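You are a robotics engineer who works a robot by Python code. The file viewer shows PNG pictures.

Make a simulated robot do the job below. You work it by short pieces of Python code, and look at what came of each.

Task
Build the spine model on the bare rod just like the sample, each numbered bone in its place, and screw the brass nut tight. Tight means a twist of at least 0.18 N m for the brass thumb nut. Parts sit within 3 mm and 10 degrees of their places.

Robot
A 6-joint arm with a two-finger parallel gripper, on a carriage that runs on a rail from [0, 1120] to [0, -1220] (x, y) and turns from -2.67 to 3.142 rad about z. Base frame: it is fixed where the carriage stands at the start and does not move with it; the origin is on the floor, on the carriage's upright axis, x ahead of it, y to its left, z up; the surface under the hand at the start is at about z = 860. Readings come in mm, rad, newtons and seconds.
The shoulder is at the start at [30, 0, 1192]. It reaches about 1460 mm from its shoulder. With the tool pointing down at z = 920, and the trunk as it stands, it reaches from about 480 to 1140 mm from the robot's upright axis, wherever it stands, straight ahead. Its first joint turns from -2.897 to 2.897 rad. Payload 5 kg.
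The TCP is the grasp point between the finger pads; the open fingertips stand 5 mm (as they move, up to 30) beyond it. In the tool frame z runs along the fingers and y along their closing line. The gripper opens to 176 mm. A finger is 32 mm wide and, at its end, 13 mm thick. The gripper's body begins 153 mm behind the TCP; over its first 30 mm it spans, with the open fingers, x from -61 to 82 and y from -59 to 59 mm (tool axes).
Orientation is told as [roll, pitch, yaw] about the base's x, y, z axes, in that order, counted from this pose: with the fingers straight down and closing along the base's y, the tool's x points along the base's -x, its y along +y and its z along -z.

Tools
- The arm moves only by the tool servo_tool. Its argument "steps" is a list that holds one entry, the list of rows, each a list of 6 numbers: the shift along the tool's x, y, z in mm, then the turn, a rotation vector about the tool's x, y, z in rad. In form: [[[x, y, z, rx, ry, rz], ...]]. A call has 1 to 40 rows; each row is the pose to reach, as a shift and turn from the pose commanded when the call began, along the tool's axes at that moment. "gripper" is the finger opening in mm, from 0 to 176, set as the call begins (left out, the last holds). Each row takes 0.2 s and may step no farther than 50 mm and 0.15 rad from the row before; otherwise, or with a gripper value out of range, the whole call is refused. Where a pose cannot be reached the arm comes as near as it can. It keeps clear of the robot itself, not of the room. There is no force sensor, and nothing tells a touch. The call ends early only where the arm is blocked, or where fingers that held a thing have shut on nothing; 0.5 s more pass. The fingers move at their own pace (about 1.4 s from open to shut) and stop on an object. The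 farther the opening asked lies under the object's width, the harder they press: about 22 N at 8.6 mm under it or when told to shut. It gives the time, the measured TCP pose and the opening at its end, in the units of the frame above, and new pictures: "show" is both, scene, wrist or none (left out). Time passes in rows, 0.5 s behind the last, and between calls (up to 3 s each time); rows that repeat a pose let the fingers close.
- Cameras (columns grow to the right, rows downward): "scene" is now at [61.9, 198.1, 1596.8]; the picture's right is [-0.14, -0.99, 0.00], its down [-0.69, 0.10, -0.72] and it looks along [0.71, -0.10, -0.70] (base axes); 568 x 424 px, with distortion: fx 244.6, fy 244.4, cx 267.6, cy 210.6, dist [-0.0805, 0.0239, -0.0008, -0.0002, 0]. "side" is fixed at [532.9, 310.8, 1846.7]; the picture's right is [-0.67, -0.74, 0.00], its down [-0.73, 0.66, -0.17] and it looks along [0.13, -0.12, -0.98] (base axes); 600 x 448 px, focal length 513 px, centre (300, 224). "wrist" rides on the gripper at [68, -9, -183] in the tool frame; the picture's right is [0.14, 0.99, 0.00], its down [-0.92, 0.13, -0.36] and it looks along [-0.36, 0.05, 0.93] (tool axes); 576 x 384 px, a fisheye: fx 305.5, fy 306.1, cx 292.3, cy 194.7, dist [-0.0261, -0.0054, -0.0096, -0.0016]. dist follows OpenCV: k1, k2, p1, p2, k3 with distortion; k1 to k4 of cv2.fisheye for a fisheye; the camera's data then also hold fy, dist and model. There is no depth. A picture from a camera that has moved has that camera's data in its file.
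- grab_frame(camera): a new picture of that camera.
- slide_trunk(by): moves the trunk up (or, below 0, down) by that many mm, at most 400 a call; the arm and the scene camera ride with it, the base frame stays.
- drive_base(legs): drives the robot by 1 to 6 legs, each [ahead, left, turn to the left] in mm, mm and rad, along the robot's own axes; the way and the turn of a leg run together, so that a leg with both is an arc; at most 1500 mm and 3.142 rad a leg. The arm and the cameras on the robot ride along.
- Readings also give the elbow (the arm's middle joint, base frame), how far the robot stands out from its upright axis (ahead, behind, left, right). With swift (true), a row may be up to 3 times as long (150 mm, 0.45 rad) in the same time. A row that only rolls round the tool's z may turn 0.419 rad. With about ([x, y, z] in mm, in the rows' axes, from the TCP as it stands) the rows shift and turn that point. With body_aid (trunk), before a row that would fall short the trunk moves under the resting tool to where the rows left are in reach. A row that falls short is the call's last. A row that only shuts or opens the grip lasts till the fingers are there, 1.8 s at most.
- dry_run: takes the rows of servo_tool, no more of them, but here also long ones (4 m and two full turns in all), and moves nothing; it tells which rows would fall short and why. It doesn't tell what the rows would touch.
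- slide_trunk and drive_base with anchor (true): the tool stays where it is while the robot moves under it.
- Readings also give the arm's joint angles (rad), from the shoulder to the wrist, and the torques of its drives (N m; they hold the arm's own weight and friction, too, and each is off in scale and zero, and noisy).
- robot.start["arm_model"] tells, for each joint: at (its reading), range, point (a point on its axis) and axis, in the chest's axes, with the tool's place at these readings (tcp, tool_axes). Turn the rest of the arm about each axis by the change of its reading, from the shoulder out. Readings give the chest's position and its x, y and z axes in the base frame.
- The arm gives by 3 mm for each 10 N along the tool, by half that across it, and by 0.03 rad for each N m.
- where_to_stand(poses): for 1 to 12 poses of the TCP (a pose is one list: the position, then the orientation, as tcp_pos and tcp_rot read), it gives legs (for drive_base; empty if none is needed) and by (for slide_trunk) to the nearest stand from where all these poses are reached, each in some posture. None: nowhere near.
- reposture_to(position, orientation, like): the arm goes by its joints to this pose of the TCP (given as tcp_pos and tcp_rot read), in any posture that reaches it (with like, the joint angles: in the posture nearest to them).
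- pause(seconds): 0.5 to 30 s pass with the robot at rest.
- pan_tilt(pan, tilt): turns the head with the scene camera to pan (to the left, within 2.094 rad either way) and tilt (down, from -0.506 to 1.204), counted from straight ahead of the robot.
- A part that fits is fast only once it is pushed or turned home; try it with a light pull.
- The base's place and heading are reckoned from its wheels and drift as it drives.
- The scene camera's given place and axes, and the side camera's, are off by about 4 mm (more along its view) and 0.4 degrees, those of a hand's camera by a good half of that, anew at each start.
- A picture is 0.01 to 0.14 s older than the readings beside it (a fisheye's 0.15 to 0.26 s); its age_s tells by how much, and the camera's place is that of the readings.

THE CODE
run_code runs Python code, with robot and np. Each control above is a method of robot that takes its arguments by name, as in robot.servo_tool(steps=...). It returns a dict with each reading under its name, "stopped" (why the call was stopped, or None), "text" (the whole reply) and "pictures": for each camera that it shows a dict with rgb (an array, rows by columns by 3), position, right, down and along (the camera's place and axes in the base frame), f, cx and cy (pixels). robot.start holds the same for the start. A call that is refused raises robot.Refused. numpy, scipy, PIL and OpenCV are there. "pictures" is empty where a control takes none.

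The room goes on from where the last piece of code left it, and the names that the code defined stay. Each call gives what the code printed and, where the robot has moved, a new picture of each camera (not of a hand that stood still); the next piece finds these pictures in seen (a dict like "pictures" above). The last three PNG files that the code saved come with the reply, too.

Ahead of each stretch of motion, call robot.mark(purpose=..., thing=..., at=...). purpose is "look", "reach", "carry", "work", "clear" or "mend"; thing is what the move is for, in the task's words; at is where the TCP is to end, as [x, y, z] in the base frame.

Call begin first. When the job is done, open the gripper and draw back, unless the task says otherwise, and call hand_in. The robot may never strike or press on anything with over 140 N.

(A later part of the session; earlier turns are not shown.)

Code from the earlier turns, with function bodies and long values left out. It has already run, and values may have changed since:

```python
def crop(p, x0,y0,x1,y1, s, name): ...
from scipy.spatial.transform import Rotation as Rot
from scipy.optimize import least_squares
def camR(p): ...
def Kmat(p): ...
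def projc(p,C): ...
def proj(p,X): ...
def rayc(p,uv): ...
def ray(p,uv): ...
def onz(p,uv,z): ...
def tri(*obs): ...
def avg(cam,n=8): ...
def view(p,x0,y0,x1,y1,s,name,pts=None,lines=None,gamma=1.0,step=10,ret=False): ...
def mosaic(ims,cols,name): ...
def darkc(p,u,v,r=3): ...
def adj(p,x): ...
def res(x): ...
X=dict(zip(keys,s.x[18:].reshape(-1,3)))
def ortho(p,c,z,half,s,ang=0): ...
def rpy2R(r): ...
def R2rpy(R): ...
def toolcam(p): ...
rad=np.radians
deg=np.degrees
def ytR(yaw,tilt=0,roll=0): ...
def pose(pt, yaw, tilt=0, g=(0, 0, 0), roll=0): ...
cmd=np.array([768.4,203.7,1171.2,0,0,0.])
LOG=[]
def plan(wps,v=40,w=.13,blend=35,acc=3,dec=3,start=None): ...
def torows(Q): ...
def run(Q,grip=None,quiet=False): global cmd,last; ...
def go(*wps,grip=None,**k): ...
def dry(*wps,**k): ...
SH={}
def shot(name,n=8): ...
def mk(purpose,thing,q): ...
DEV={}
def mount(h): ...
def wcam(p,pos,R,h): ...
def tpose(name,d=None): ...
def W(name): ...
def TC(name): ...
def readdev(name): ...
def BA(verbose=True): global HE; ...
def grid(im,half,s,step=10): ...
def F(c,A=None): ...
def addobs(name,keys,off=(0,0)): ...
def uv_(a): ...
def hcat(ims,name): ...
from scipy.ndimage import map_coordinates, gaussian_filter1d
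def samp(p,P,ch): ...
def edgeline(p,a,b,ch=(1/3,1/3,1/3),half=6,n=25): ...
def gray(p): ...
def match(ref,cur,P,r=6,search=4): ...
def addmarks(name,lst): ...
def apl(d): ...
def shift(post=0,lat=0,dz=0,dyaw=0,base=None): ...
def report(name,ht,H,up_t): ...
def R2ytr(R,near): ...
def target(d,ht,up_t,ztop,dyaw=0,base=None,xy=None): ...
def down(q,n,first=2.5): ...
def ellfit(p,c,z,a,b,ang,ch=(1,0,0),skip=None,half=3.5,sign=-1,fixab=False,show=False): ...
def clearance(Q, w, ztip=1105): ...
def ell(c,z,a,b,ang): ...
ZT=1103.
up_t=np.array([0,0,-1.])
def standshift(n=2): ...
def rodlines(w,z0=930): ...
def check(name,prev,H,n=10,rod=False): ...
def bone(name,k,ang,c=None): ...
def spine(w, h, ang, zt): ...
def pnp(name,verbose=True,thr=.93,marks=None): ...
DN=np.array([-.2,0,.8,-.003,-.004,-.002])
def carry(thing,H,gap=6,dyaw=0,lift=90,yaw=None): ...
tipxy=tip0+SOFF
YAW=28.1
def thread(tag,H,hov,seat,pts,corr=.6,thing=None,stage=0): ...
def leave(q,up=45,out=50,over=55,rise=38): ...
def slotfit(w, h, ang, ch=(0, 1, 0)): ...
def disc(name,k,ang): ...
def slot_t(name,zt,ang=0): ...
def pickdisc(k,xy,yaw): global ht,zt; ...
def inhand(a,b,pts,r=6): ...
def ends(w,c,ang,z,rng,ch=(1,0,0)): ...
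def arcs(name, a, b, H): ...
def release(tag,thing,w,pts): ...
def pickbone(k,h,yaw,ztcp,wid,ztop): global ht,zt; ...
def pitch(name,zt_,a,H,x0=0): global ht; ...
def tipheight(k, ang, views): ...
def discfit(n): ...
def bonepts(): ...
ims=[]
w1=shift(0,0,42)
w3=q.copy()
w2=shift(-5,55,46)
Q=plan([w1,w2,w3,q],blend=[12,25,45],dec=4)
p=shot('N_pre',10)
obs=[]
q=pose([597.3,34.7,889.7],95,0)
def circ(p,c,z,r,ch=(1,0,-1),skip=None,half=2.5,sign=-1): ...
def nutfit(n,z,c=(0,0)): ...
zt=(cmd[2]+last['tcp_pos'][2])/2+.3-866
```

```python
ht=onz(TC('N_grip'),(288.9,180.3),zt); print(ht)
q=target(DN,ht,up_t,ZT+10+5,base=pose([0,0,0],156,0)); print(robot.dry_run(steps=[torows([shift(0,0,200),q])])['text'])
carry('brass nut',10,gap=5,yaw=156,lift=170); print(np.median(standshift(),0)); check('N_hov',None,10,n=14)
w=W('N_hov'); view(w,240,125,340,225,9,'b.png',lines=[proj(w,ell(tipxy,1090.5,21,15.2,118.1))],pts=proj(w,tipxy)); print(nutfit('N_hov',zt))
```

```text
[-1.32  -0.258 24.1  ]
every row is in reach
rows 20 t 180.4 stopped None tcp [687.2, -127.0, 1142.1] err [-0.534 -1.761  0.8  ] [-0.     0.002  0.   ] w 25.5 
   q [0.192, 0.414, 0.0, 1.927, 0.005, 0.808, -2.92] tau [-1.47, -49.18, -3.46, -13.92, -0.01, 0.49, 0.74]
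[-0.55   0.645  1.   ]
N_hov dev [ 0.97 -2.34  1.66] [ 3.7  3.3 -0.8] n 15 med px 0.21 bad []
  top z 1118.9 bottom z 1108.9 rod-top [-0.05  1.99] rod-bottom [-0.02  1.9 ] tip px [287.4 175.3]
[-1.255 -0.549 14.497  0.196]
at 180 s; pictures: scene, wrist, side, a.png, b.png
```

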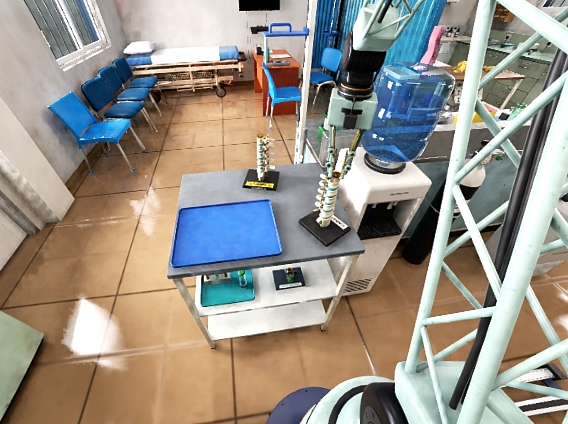

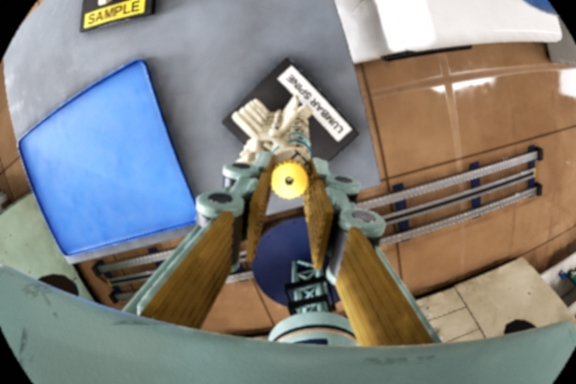

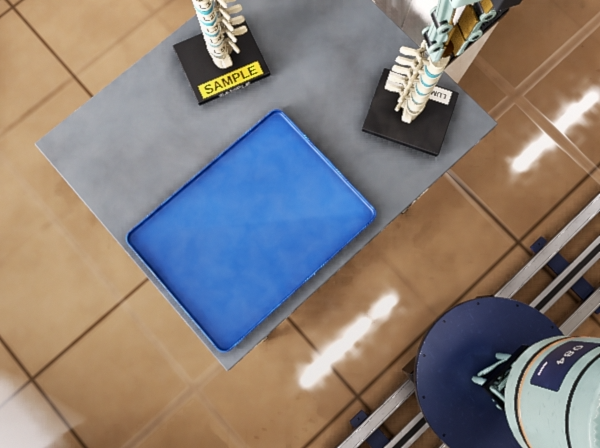

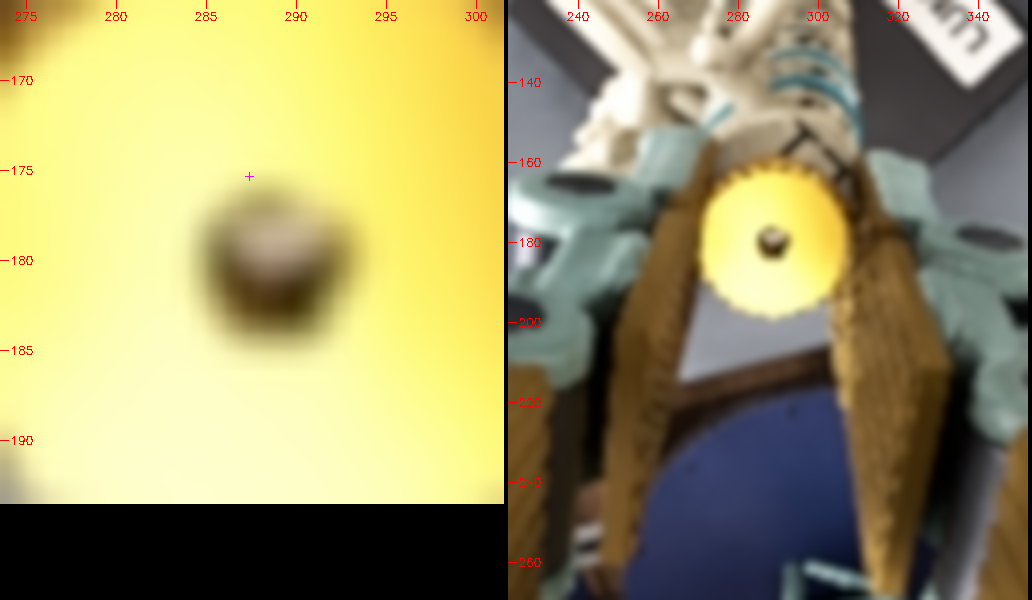

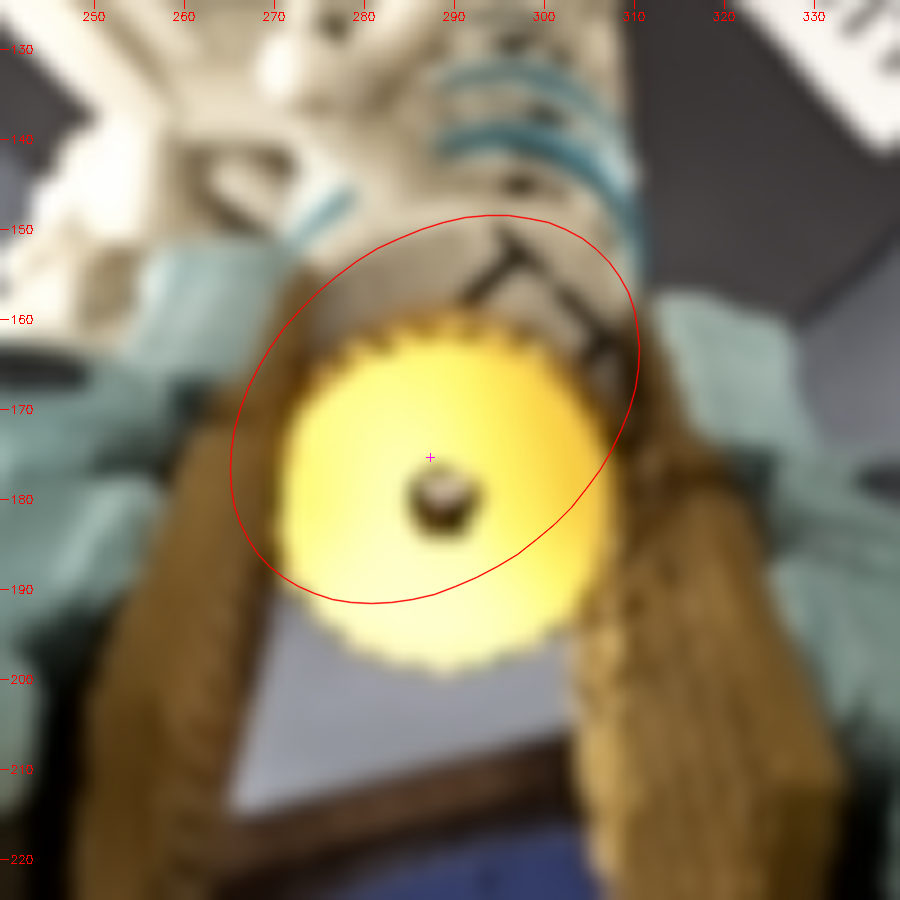

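```python
rf=W('L1_rel'); gray(SH['L1_rel']); rf=W('L1_rel'); PL=onz(rf,(267.5,173.5),1090.5)
def lab(n):
    gray(SH[n]); cur=W(n); m=match(rf,cur,PL,r=3,search=3); return apl(onz(cur,m[0],PL[2])-PL).round(2),round(m[1],2)
print('label shift',lab('N_hov'), 'slot of L1 - tip', apl(onz(rf,(289,175),1090.5)-tipxy))
down(shift(.2,1.3,-4),2,2); check('N_hov2','N_hov',10,n=14); print(lab('N_hov2'))
```

```text
label shift (array([-5.25,  0.39]), 0.61) slot of L1 - tip [-4.954 -0.369]
rows 2 t 181.0 stopped None tcp [687.3, -124.8, 1139.2] err [ 0.002 -0.802  1.9  ] [-0.     0.002  0.   ] w 25.5 
   q [0.188, 0.415, 0.0, 1.929, 0.005, 0.805, -2.915] tau [1.29, -49.88, -1.98, -13.19, 0.08, 0.24, 0.75]
N_hov2 dev [ 2.12 -1.3   3.19] [ 2.6  4.6 -1.2] n 14 med px 0.24 bad []
  top z 1116.4 bottom z 1106.4 rod-top [-1.72  0.32] rod-bottom [-1.67  0.23] tip px [290.4 176.3]
(array([-0.68,  0.45]), 0.54)
at 181 s; pictures: scene, wrist, side, a.png
```

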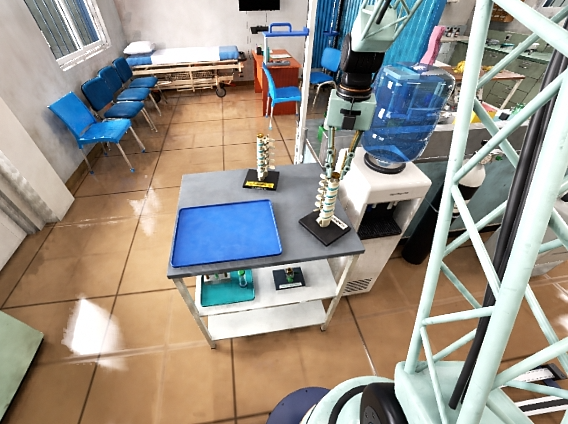

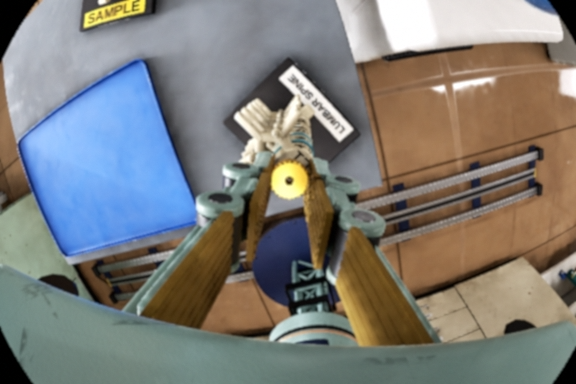

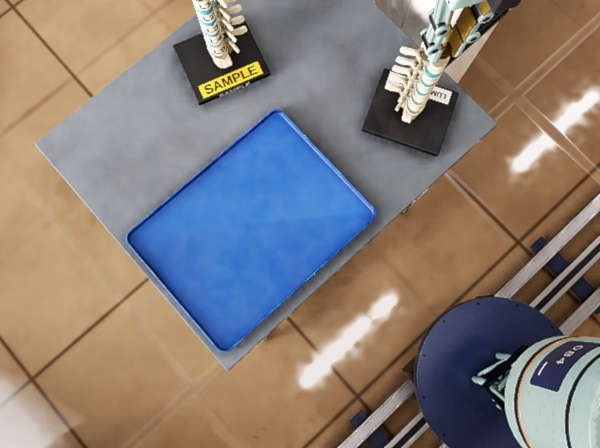

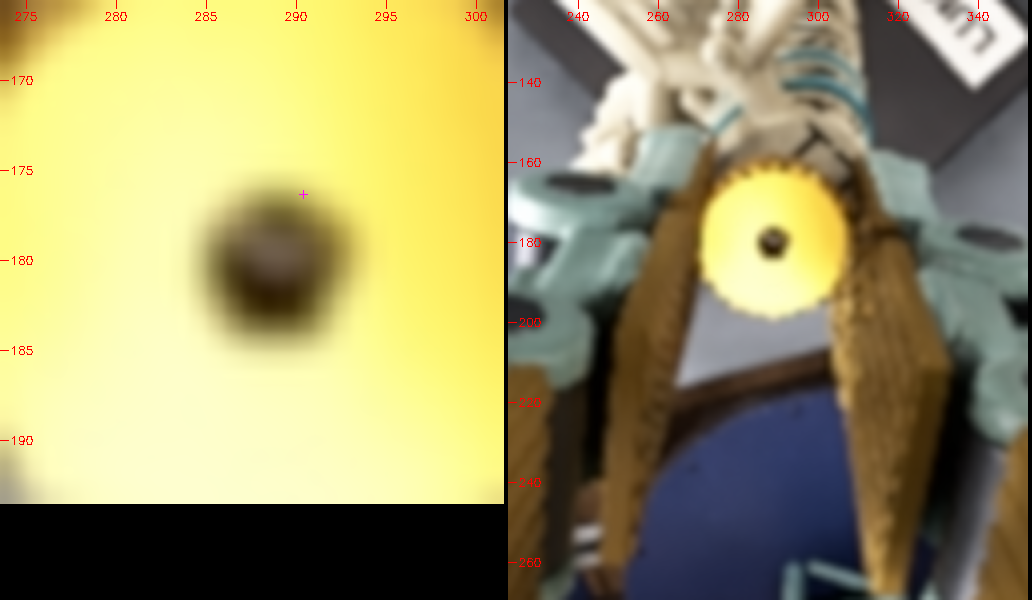

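```python
PL=onz(rf,(267.5,186.3),1090.5)
print(lab('N_hov'),lab('N_hov2'))
hcat([grid(ortho(W(n),tipxy,1090.5,24,10,rad(118.1)),24,10,5) for n in ['L1_rel','N_hov','N_hov2']],'a.png')
```

```text
(array([0.08, 0.15]), 0.96) (array([0.23, 0.24]), 0.96)
at 181 s; pictures: a.png
```

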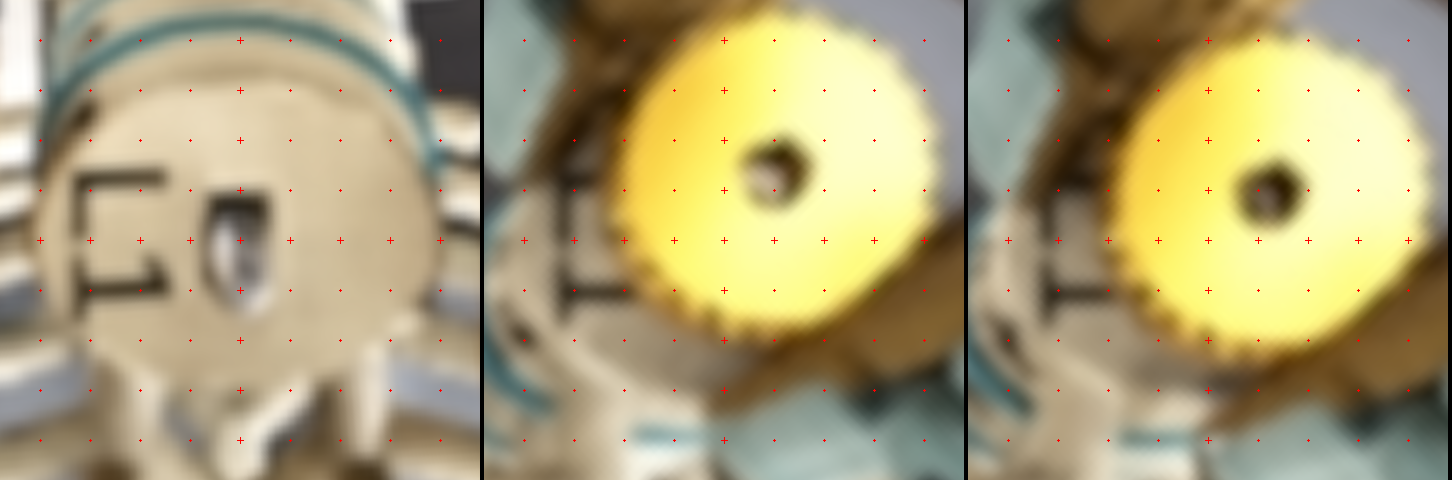

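```python
tipxy[:2]+=.25*uv_(YAW+90)+.1*uv_(YAW)
q=shift(-1.2,.4,-6); mk('carry','brass nut',q); down(q,3,1.5); check('N_on','N_hov2',10,n=14); print(lab('N_on'),nutfit('N_on',zt))
```

```text
rows 3 t 181.9 stopped None tcp [687.4, -123.9, 1133.1] err [1.349 0.31  1.8  ] [-0.     0.002  0.   ] w 25.5 
   q [0.188, 0.419, 0.0, 1.937, 0.005, 0.791, -2.916] tau [-1.72, -48.71, -2.96, -14.86, -0.13, 0.68, 0.65]
N_on dev [ 2.37 -0.8   3.09] [ 3.6  3.6 -1.6] n 14 med px 0.2 bad []
  top z 1110.3 bottom z 1100.3 rod-top [-0.9  -0.16] rod-bottom [-0.86 -0.25] tip px [290.  177.8]
(array([0.18, 0.52]), 0.93) [-1.221 -0.59  14.505  0.215]
at 182 s; pictures: scene, wrist, side, a.png
```

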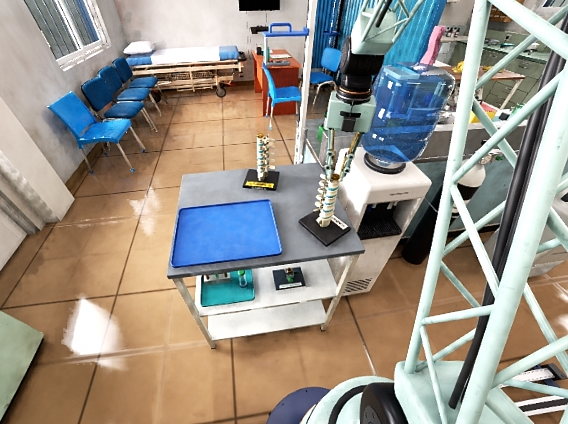

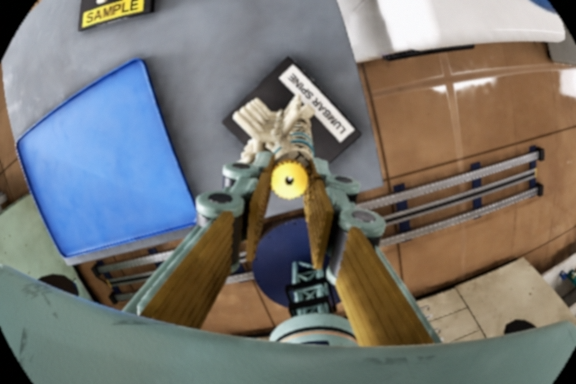

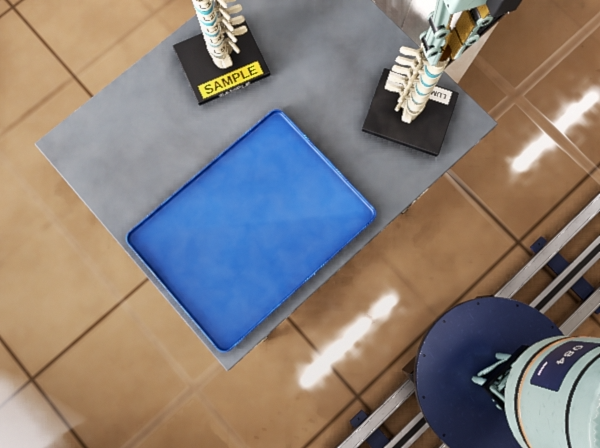

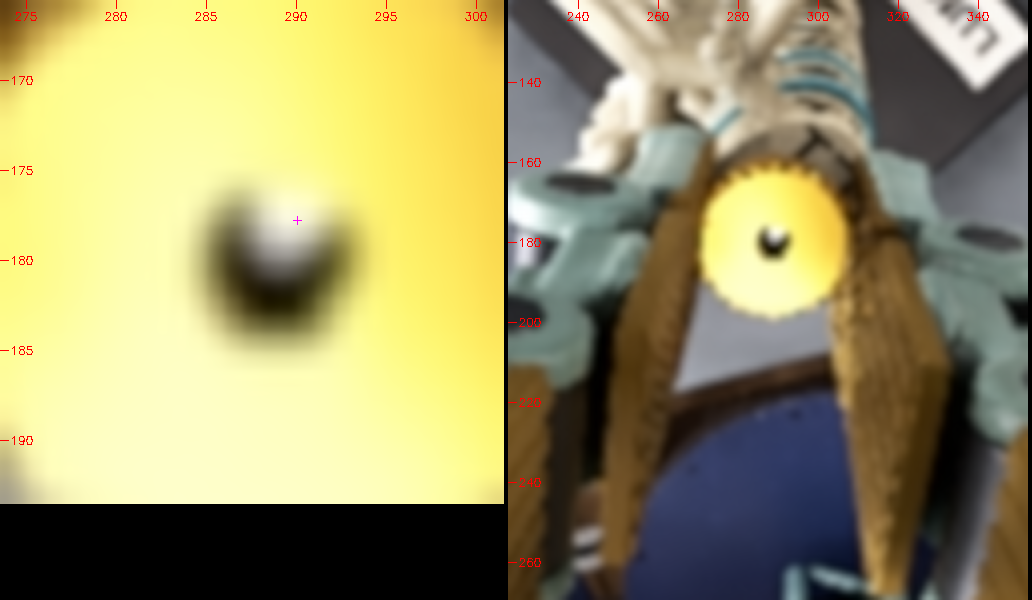

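```python
q=shift(-.3,0,-3.5); mk('work','brass nut',q); run([(cmd+q)/2,q]); check('N_on2','N_on',10,n=14); print(lab('N_on2'),nutfit('N_on2',zt))
```

```text
rows 2 t 182.5 stopped None tcp [686.6, -125.7, 1129.4] err [ 0.814 -1.349  1.6  ] [-0.    -0.001 -0.002] w 25.5 
   q [0.188, 0.424, 0.0, 1.941, 0.003, 0.782, -2.915] tau [-1.47, -49.53, -1.94, -13.14, 0.29, 1.34, 1.39]
N_on2 dev [ 2.74 -0.82  2.27] [ 3.6  3.6 -1.1] n 14 med px 0.19 bad [(35, 0.8)]
  top z 1106.0 bottom z 1096.0 rod-top [-0.91  0.03] rod-bottom [-0.88 -0.06] tip px [289.8 179.8]
(array([0.32, 0.68]), 0.84) [-1.25  -0.696 14.631  0.186]
at 182 s; pictures: scene, wrist, side, a.png
```

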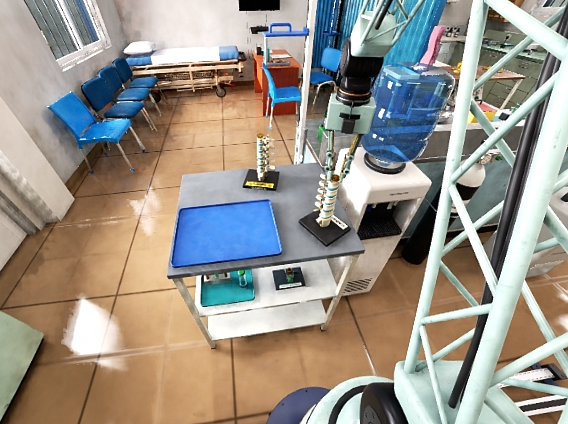

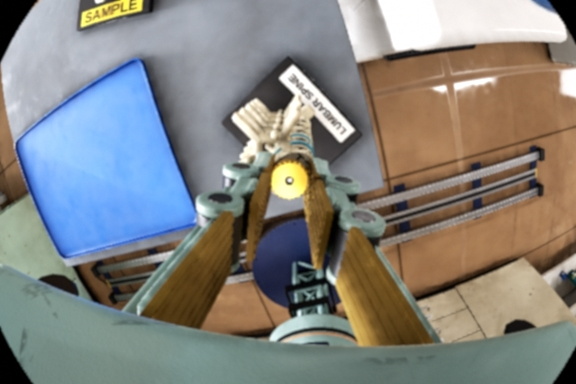

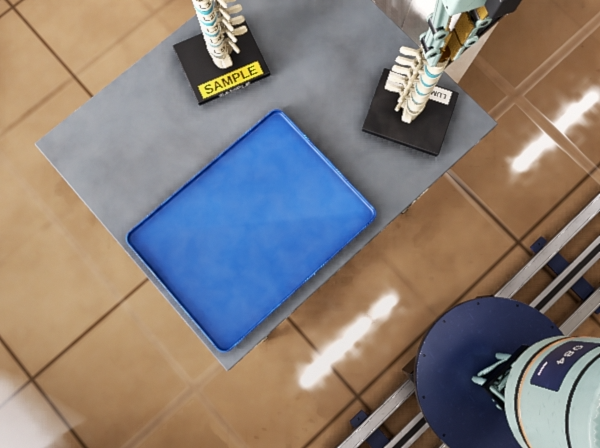

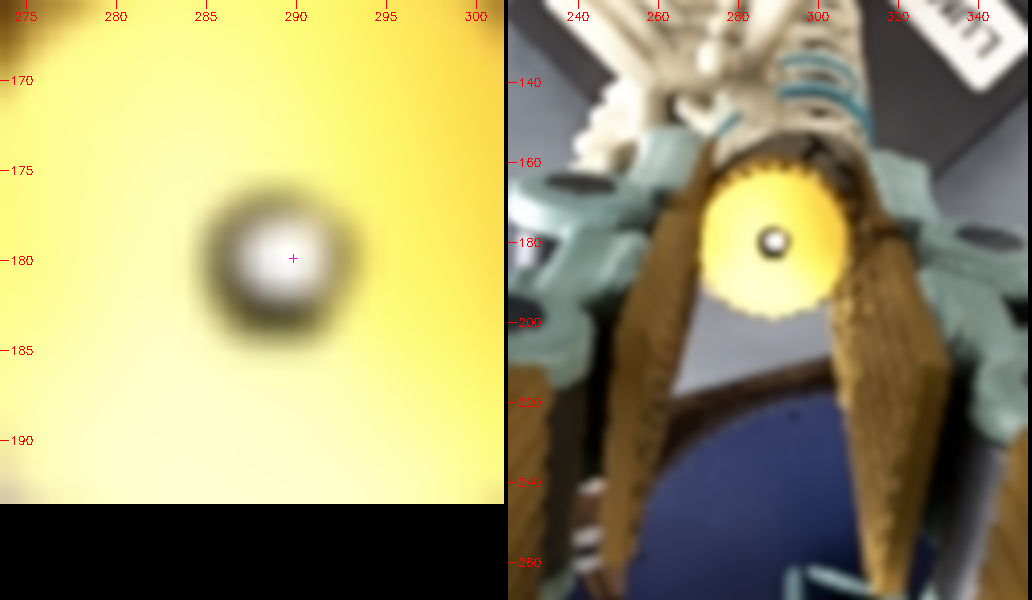

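```python
q=shift(0,0,-3.5); mk('work','brass nut',q); run([(cmd+q)/2,q]); check('N_on3','N_on2',10,n=14); print(nutfit('N_on3',zt))
A=avg('scene',2); B=avg('side',2); hcat([view(A,318,160,352,200,18,'',ret=True),view(B,415,30,465,80,14,'',ret=True)],'b.png')
```

```text
rows 2 t 183.0 stopped None tcp [686.6, -125.7, 1129.3] err [ 0.814 -1.349  5.   ] [ 0.    -0.001 -0.002] w 25.5 
   q [0.19, 0.424, 0.0, 1.941, 0.005, 0.78, -2.916] tau [1.43, -42.87, -1.68, -10.53, -0.66, 1.05, 0.64]
N_on3 dev [ 2.63 -1.1   4.67] [ 1.9  1.9 -1.1] n 14 med px 0.2 bad [(35, 0.7)]
  top z 1104.9 bottom z 1094.9 rod-top [-0.71  0.29] rod-bottom [-0.68  0.22] tip px [289.3 180.4]
[-1.178 -0.648 14.688  0.176]
at 183 s; pictures: scene, wrist, side, a.png, b.png
```

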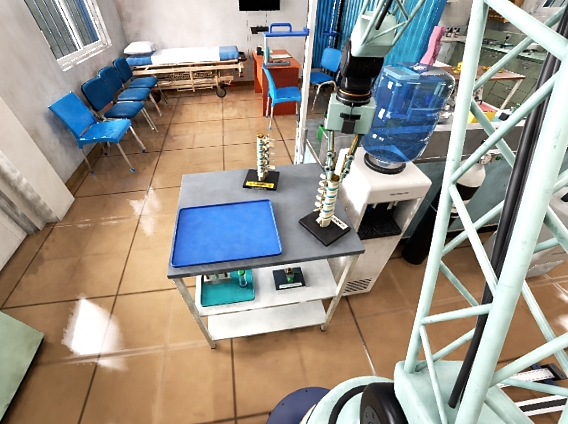

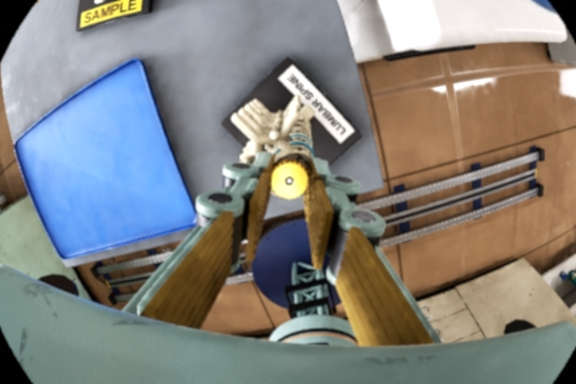

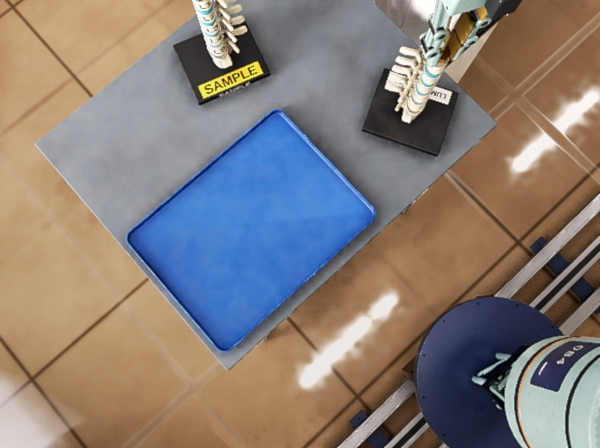

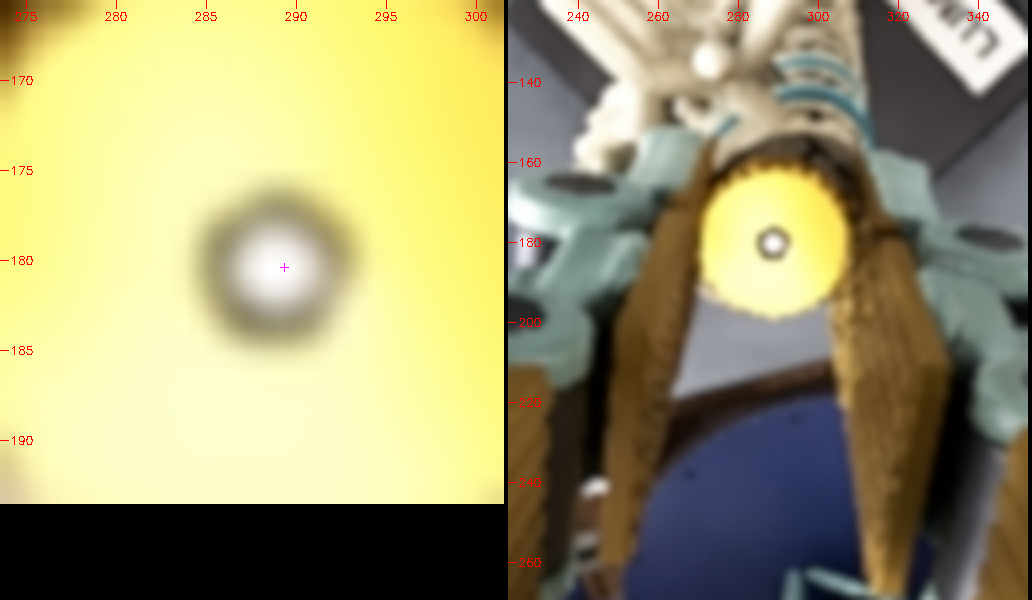

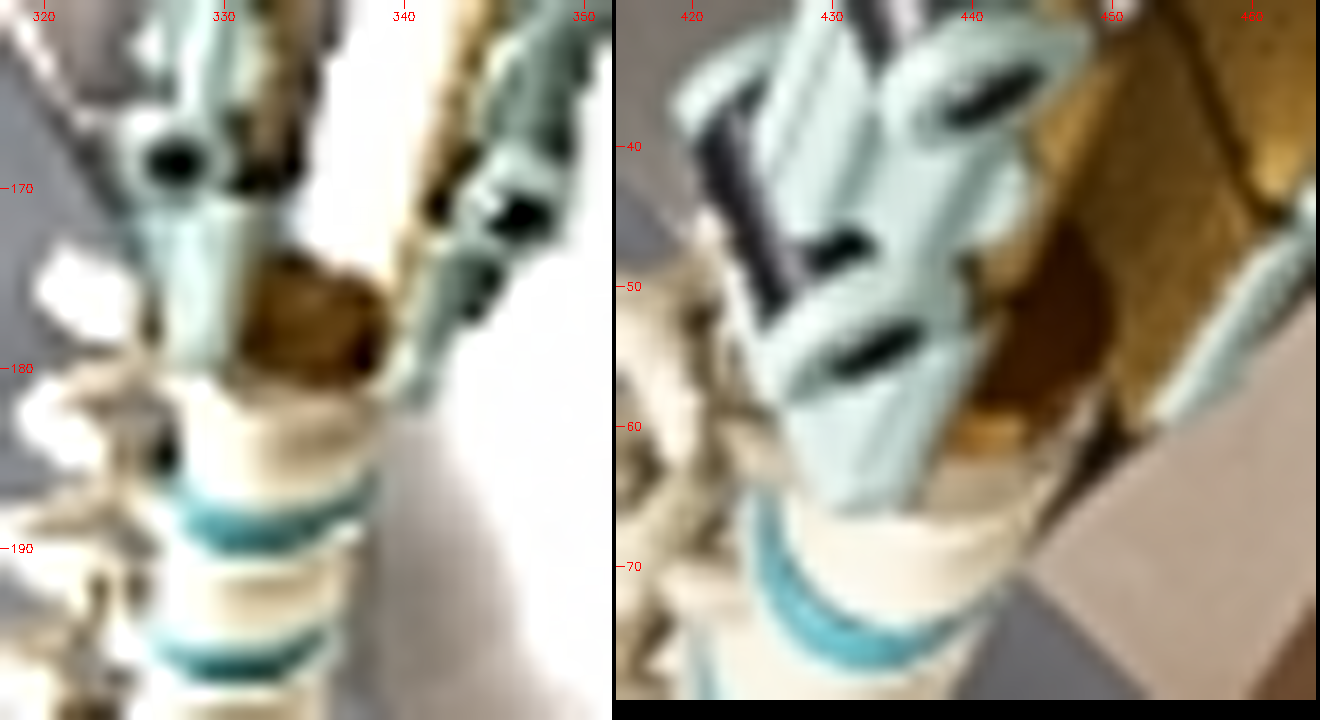

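```python
def roll(th,dz=0,grip=None,step=.38,dxy=(0,0),zfun=None,quiet=False):
    global cmd,last
    n=1
    while True:
        k=np.arange(n); sp=np.minimum(1,np.minimum((k+1)/2,(n-k)/2.5))
        if sp.sum()*step>=abs(th): break
        n+=1
    t=np.cumsum(sp)/sp.sum(); Rc=ytR(*cmd[3:]); zs=dz*t if zfun is None else np.array([zfun(a) for a in t])
    D=np.c_[np.outer(np.minimum(1,3*t),dxy),zs]
    rows=[[float(a) for a in np.r_[Rc.T@d,0,0,th*a_]] for d,a_ in zip(D,t)]
    r=robot.servo_tool(steps=[rows],**({} if grip is None else {'gripper':float(grip)})); last=r
    cmd=np.r_[cmd[:3]+D[-1],R2ytr(Rc@Rot.from_euler('z',th).as_matrix(),cmd[3]-th)]
    e=Rot.from_matrix(rpy2R(r['tcp_rot'])@ytR(*cmd[3:]).T).as_rotvec(); LOG.append((cmd.copy(),{k:v for k,v in r.items() if k!='pictures'}))
    print('yaw %.1f'%deg(cmd[3]),'rows',n,'t',r['time'],'stopped',r['stopped'],'tcp',r['tcp_pos'],'err',np.array(r['tcp_pos'])-cmd[:3],e,'w',r['width'],'\n   q',r['joint angles'],'tau',r['joint torques'])
    return r
print(tipxy,cmd)
mk('work','brass nut',cmd); roll(rad(128),dz=.8,dxy=(0,-.45),step=.3)
p=shot('T1',12); DEV['T1']=readdev('T1')*.8; pnp('T1'); report('T1',ht,10,up_t); print(standshift(),nutfit('T1',zt))
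hcat([view(p,240,135,340,240,7,'',ret=True),view(p,276,167,302,193,20,'',ret=True,step=5)],'a.png')
```

```text
[ 686.416 -124.643 1103.   ] [ 685.786 -124.351 1124.3      2.723   -0.005    0.001]
yaw 28.0 rows 9 t 185.2 stopped None tcp [685.9, -125.5, 1129.5] err [ 0.114 -0.699  4.4  ] [ 0.006 -0.007  0.003] w 25.5 
   q [0.192, 0.422, 0.0, 1.946, 0.012, 0.773, -0.691] tau [1.04, -46.09, -2.77, -13.5, -0.67, -0.01, 0.07]
T1 dev [-0.37 -0.81  2.25] [ 0.2 -7.5 43.9] n 21 med px 0.21 bad [(24, 0.7)]
  top z 1103.3 bottom z 1093.3 rod-top [-0.1   0.56] rod-bottom [-0.15  0.54] tip px [289.7 180.2]
[[  0.07  -0.39   0.99]
 [  0.23   0.86   1.  ]
 [ -4.13 -13.32   0.85]
 [ -0.56   0.7    1.  ]
 [ -0.57   0.67   1.  ]
 [ -1.11  11.09   1.  ]] [-0.633 -0.633 13.737  0.202]
at 185 s; pictures: scene, wrist, side, a.png
```

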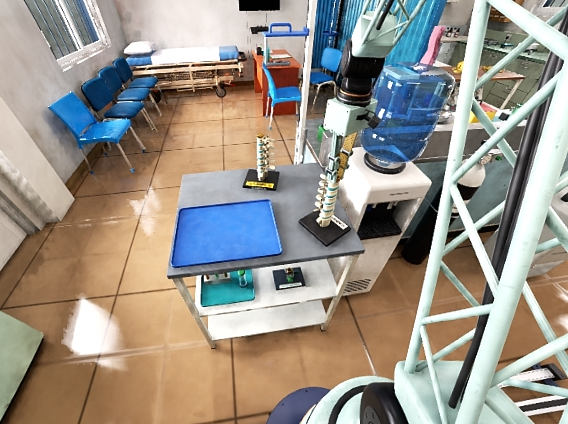

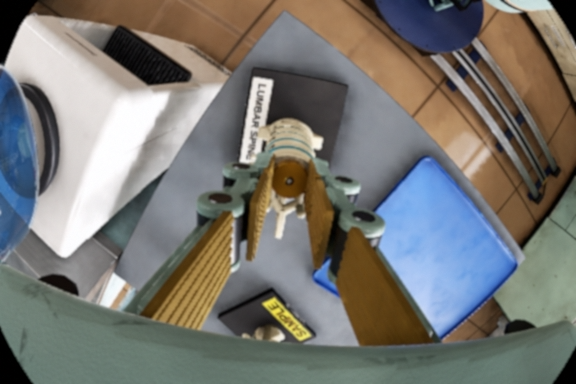

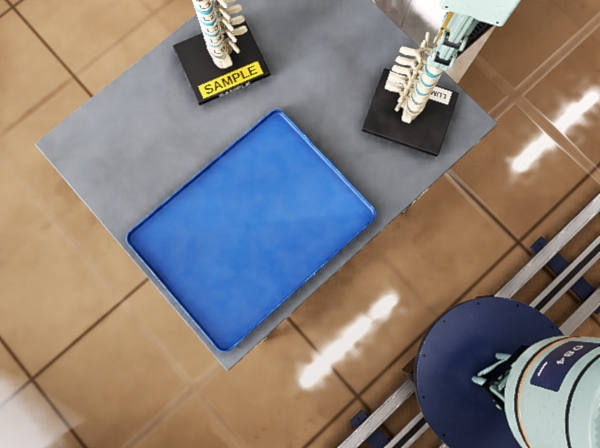

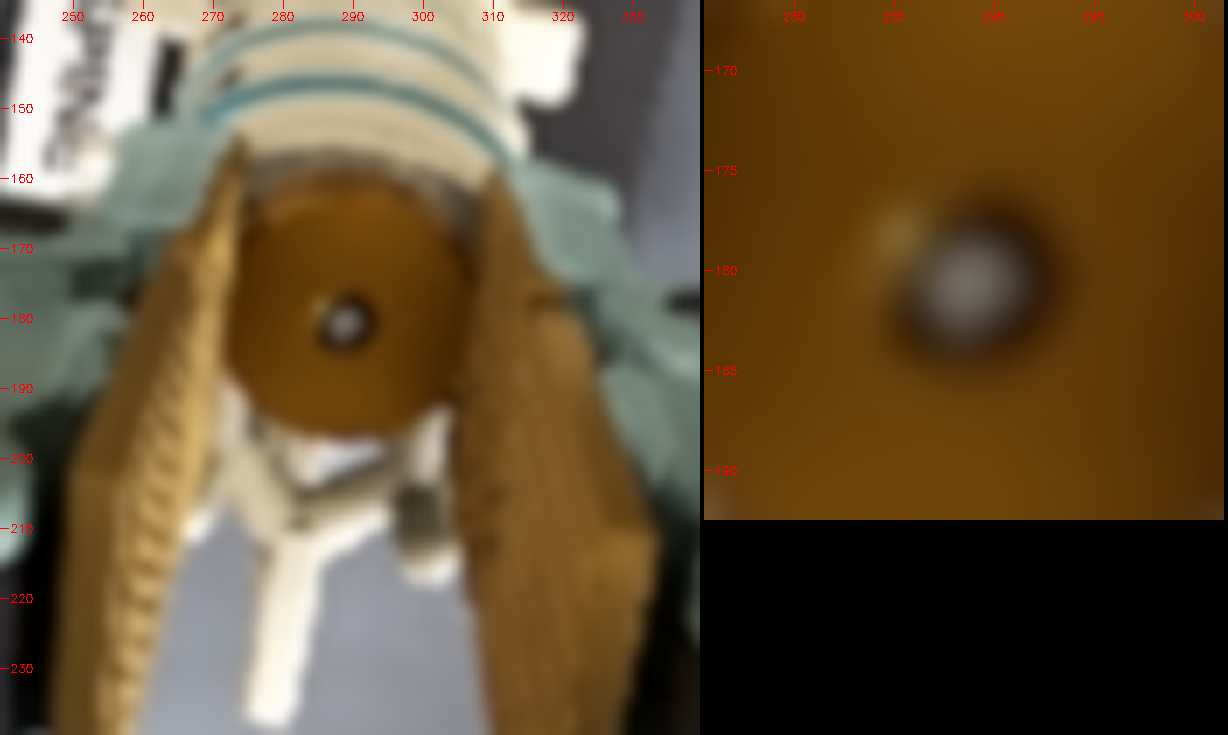

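```python
p=shot('T1b',12); DEV['T1b']=readdev('T1b')*.8; pnp('T1b'); pnp('T1b'); report('T1b',ht,10,up_t)
print(SH['T1']['sd'],p['sd'],Rot.from_matrix(camR(p)@camR(SH['T1']).T).as_rotvec(), p['position']-SH['T1']['position'])
hcat([view(p,240,135,340,240,7,'',ret=True),view(p,276,167,302,193,20,'',ret=True,step=5)],'a.png')
```

```text
T1b dev [-0.37 -0.82  2.24] [ 0.3 -7.5 43.9] n 21 med px 0.21 bad [(24, 0.7)]
T1b dev [-0.37 -0.82  2.24] [ 0.3 -7.5 43.9] n 21 med px 0.21 bad [(24, 0.7)]
  top z 1103.2 bottom z 1093.2 rod-top [-0.1   0.56] rod-bottom [-0.14  0.55] tip px [289.7 180.2]
5.615251 6.2066793 [0. 0. 0.] [0. 0. 0.]
at 185 s; pictures: a.png
```

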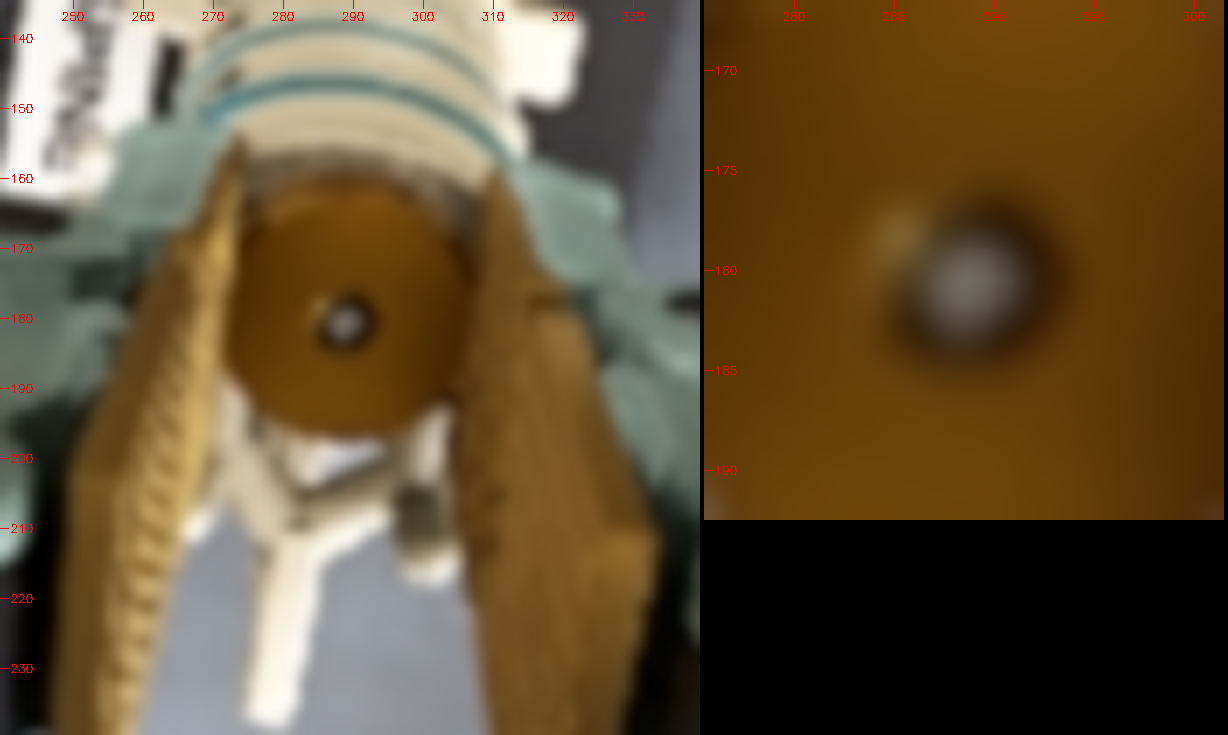

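```python
def rest(s=.5):
    global last
    last=robot.pause(seconds=s); print('  rest tcp',last['tcp_pos'],last['tcp_rot'],'q7',last['joint angles'][6],'tau',last['joint torques'])
def state(name,n=12):
    p=shot(name,n); DEV[name]=readdev(name)*.8; pnp(name); report(name,ht,10,up_t)
    hcat([view(p,240,135,340,240,7,'',ret=True),view(p,276,167,302,193,20,'',ret=True,step=5)],'a.png')
rest(); state('T1c')
```

```text
rest tcp [685.9, -125.5, 1129.5] [0.006, -0.006, 0.49] q7 -0.691 tau [0.54, -45.18, -1.67, -10.78, -0.91, -0.06, 0.84]
T1c dev [ 0.01 -0.64  2.35] [ 2.3 -7.1 -2. ] n 20 med px 0.2 bad [(24, 0.8)]
  top z 1103.4 bottom z 1093.4 rod-top [-0.53  0.59] rod-bottom [-0.58  0.56] tip px [289.8 179.6]
at 186 s; pictures: scene, wrist, side, a.png
```

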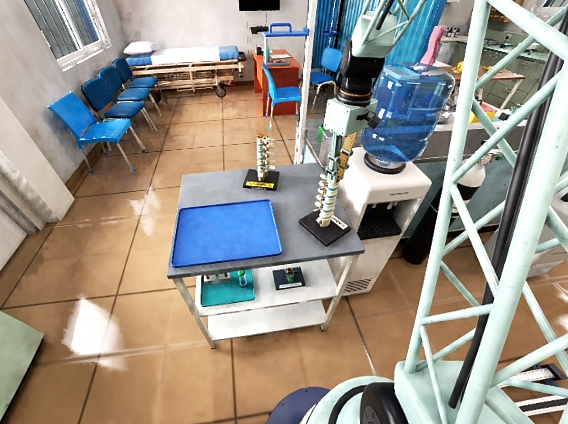

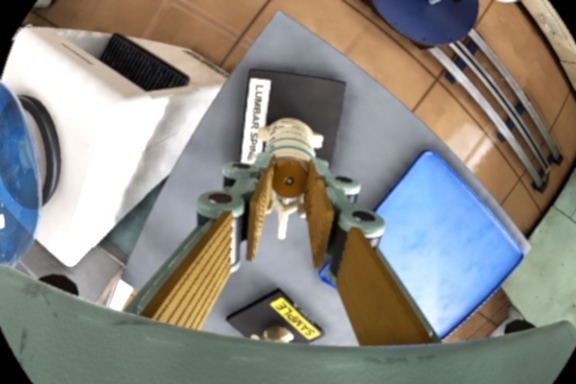

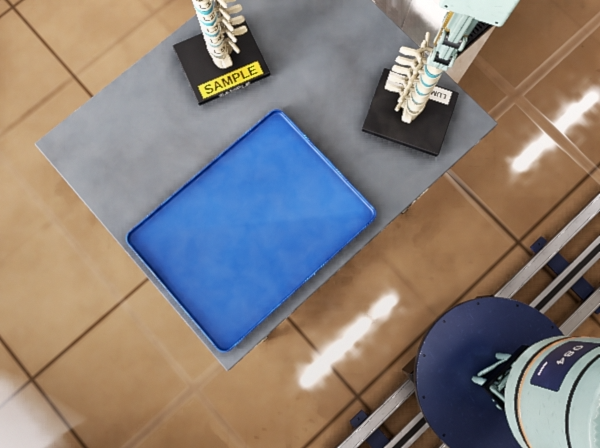

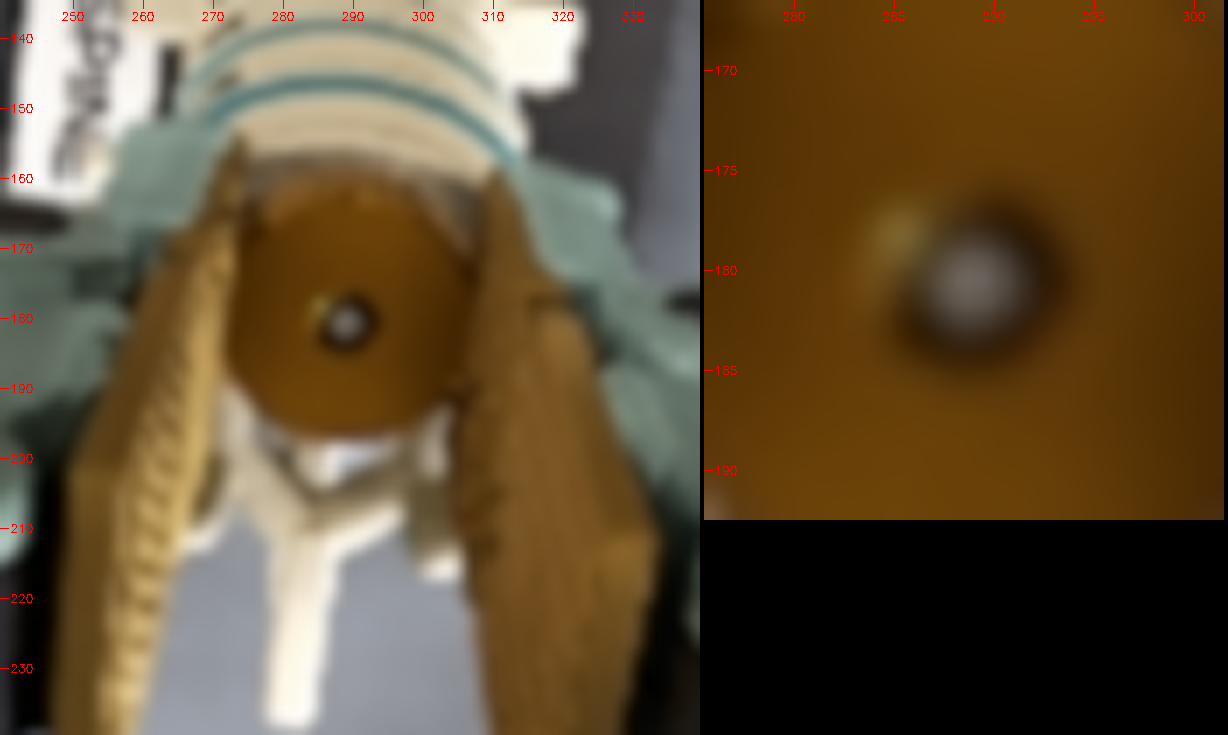

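```python
q=cmd.copy(); q[2]=1129.3; mk('work','brass nut',q); run([cmd,q],grip=33); rest(); state('T1o')
def hole(n,c=(288.8,180.3)):
    # centre of the bright rod end
    g=SH[n]['rgb'][...,2]; u,v=c
    for _ in range(5):
        yy,xx=np.mgrid[int(v)-5:int(v)+7,int(u)-5:int(u)+7]; w_=g[yy,xx]; m=np.hypot(xx-u,yy-v)<3.3; k=np.clip(w_-(w_[m].max()+w_[m].min())/2,0,None)*m; u,v=(k*xx).sum()/k.sum(),(k*yy).sum()/k.sum()
    return np.array([u,v])
for n in ['N_on3','T1c','T1o']: print(n,hole(n),circ(TC(n),(-1,-.4),zt,13.7,ch=(0,0,1),sign=1,skip=lambda t:abs(t-180)>55))
```

```text
rows 2 t 186.7 stopped None tcp [684.7, -126.2, 1130.0] err [-1.086 -1.399  0.7  ] [-0.004  0.001  0.001] w 33.5 
   q [0.188, 0.424, 0.0, 1.939, -0.002, 0.785, -0.677] tau [0.54, -47.92, -2.05, -12.91, 0.0, 0.45, 0.66]
  rest tcp [685.0, -126.1, 1129.5] [0.004, 0.005, 0.49] q7 -0.677 tau [-1.63, -48.07, -2.44, -12.48, -0.16, 0.44, 0.44]
T1o dev [-0.21 -1.77 -0.88] [-4.6  2.2 -1.9] n 21 med px 0.21 bad [(18, 1.0)]
  top z 1104.3 bottom z 1094.3 rod-top [0.48 1.53] rod-bottom [0.54 1.51] tip px [290.9 180.6]
N_on3 [288.884 180.408] [-3.738  0.067 13.47   0.067]
T1c [288.922 180.695] [-1.514 -0.246 13.298  0.106]
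T1o [290.269 181.594] [-1.496  0.669 13.691  0.101]
at 187 s; pictures: scene, wrist, side, a.png
```

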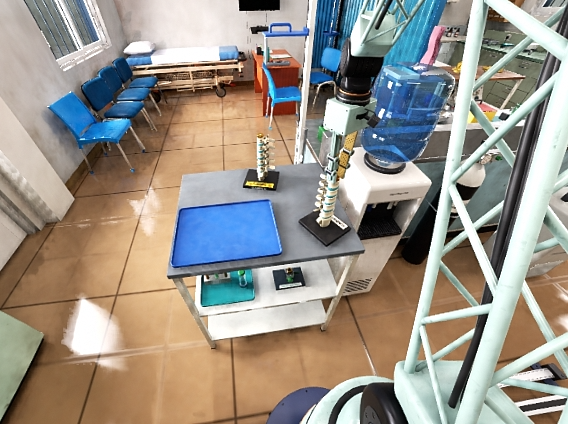

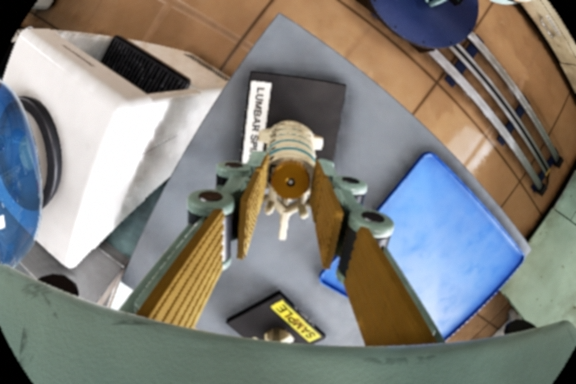

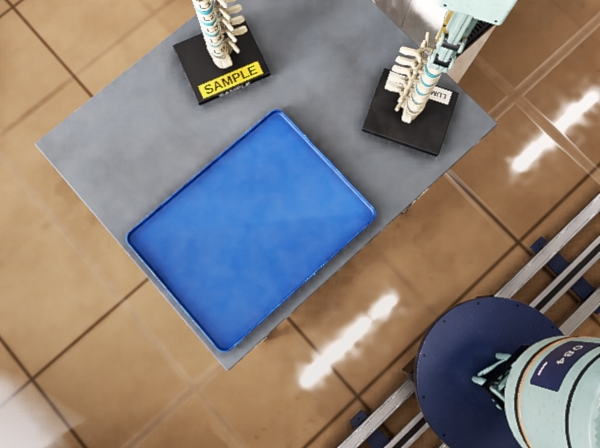

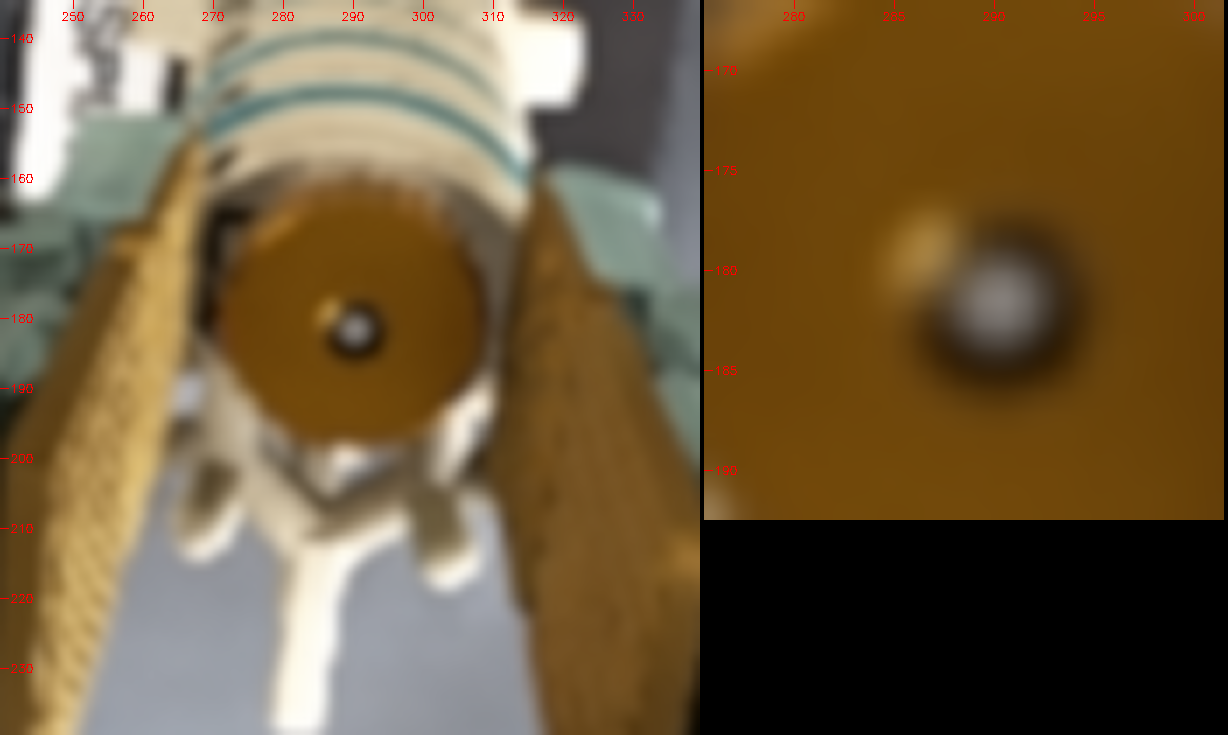

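```python
q=cmd.copy(); q[2]+=1.1; mk('work','brass nut',q)
roll(rad(-129),dxy=(-.1,.9),zfun=lambda t:1.1*min(1,t*8))
run([cmd],grip=20); rest(); state('T2a'); print(hole('T2a'),standshift()[[0,1,3,4]])
```

```text
yaw 157.0 rows 8 t 189.3 stopped None tcp [686.5, -123.8, 1130.6] err [0.814 0.101 0.2  ] [ 0.001 -0.     0.004] w 33.5 
   q [0.188, 0.422, 0.0, 1.939, 0.003, 0.785, -2.934] tau [-0.84, -48.08, -3.4, -13.93, -0.05, 0.61, 0.64]
rows 1 t 190.0 stopped None tcp [686.5, -124.2, 1130.9] err [ 0.814 -0.299  0.5  ] [ 0.002 -0.001  0.004] w 25.5 
   q [0.188, 0.422, 0.0, 1.939, 0.003, 0.785, -2.936] tau [-0.38, -49.4, -2.88, -12.25, -0.08, 0.46, 0.6]
  rest tcp [686.5, -124.2, 1130.9] [-0.003, -0.005, 2.744] q7 -2.936 tau [-0.98, -49.09, -2.71, -13.47, 0.04, 0.37, 0.67]
T2a dev [ 2.61 -1.37  0.49] [1.4 3.1 3.5] n 13 med px 0.19 bad [(16, 0.6), (35, 0.7)]
  top z 1106.8 bottom z 1096.8 rod-top [-0.63  0.08] rod-bottom [-0.59  0.  ] tip px [289.5 179.3]
[288.906 179.034] [[ 0.07 -0.38  0.99]
 [ 0.2   0.81  1.  ]
 [-0.57  0.7   1.  ]
 [-0.57  0.67  1.  ]]
at 191 s; pictures: scene, wrist, side, a.png
```

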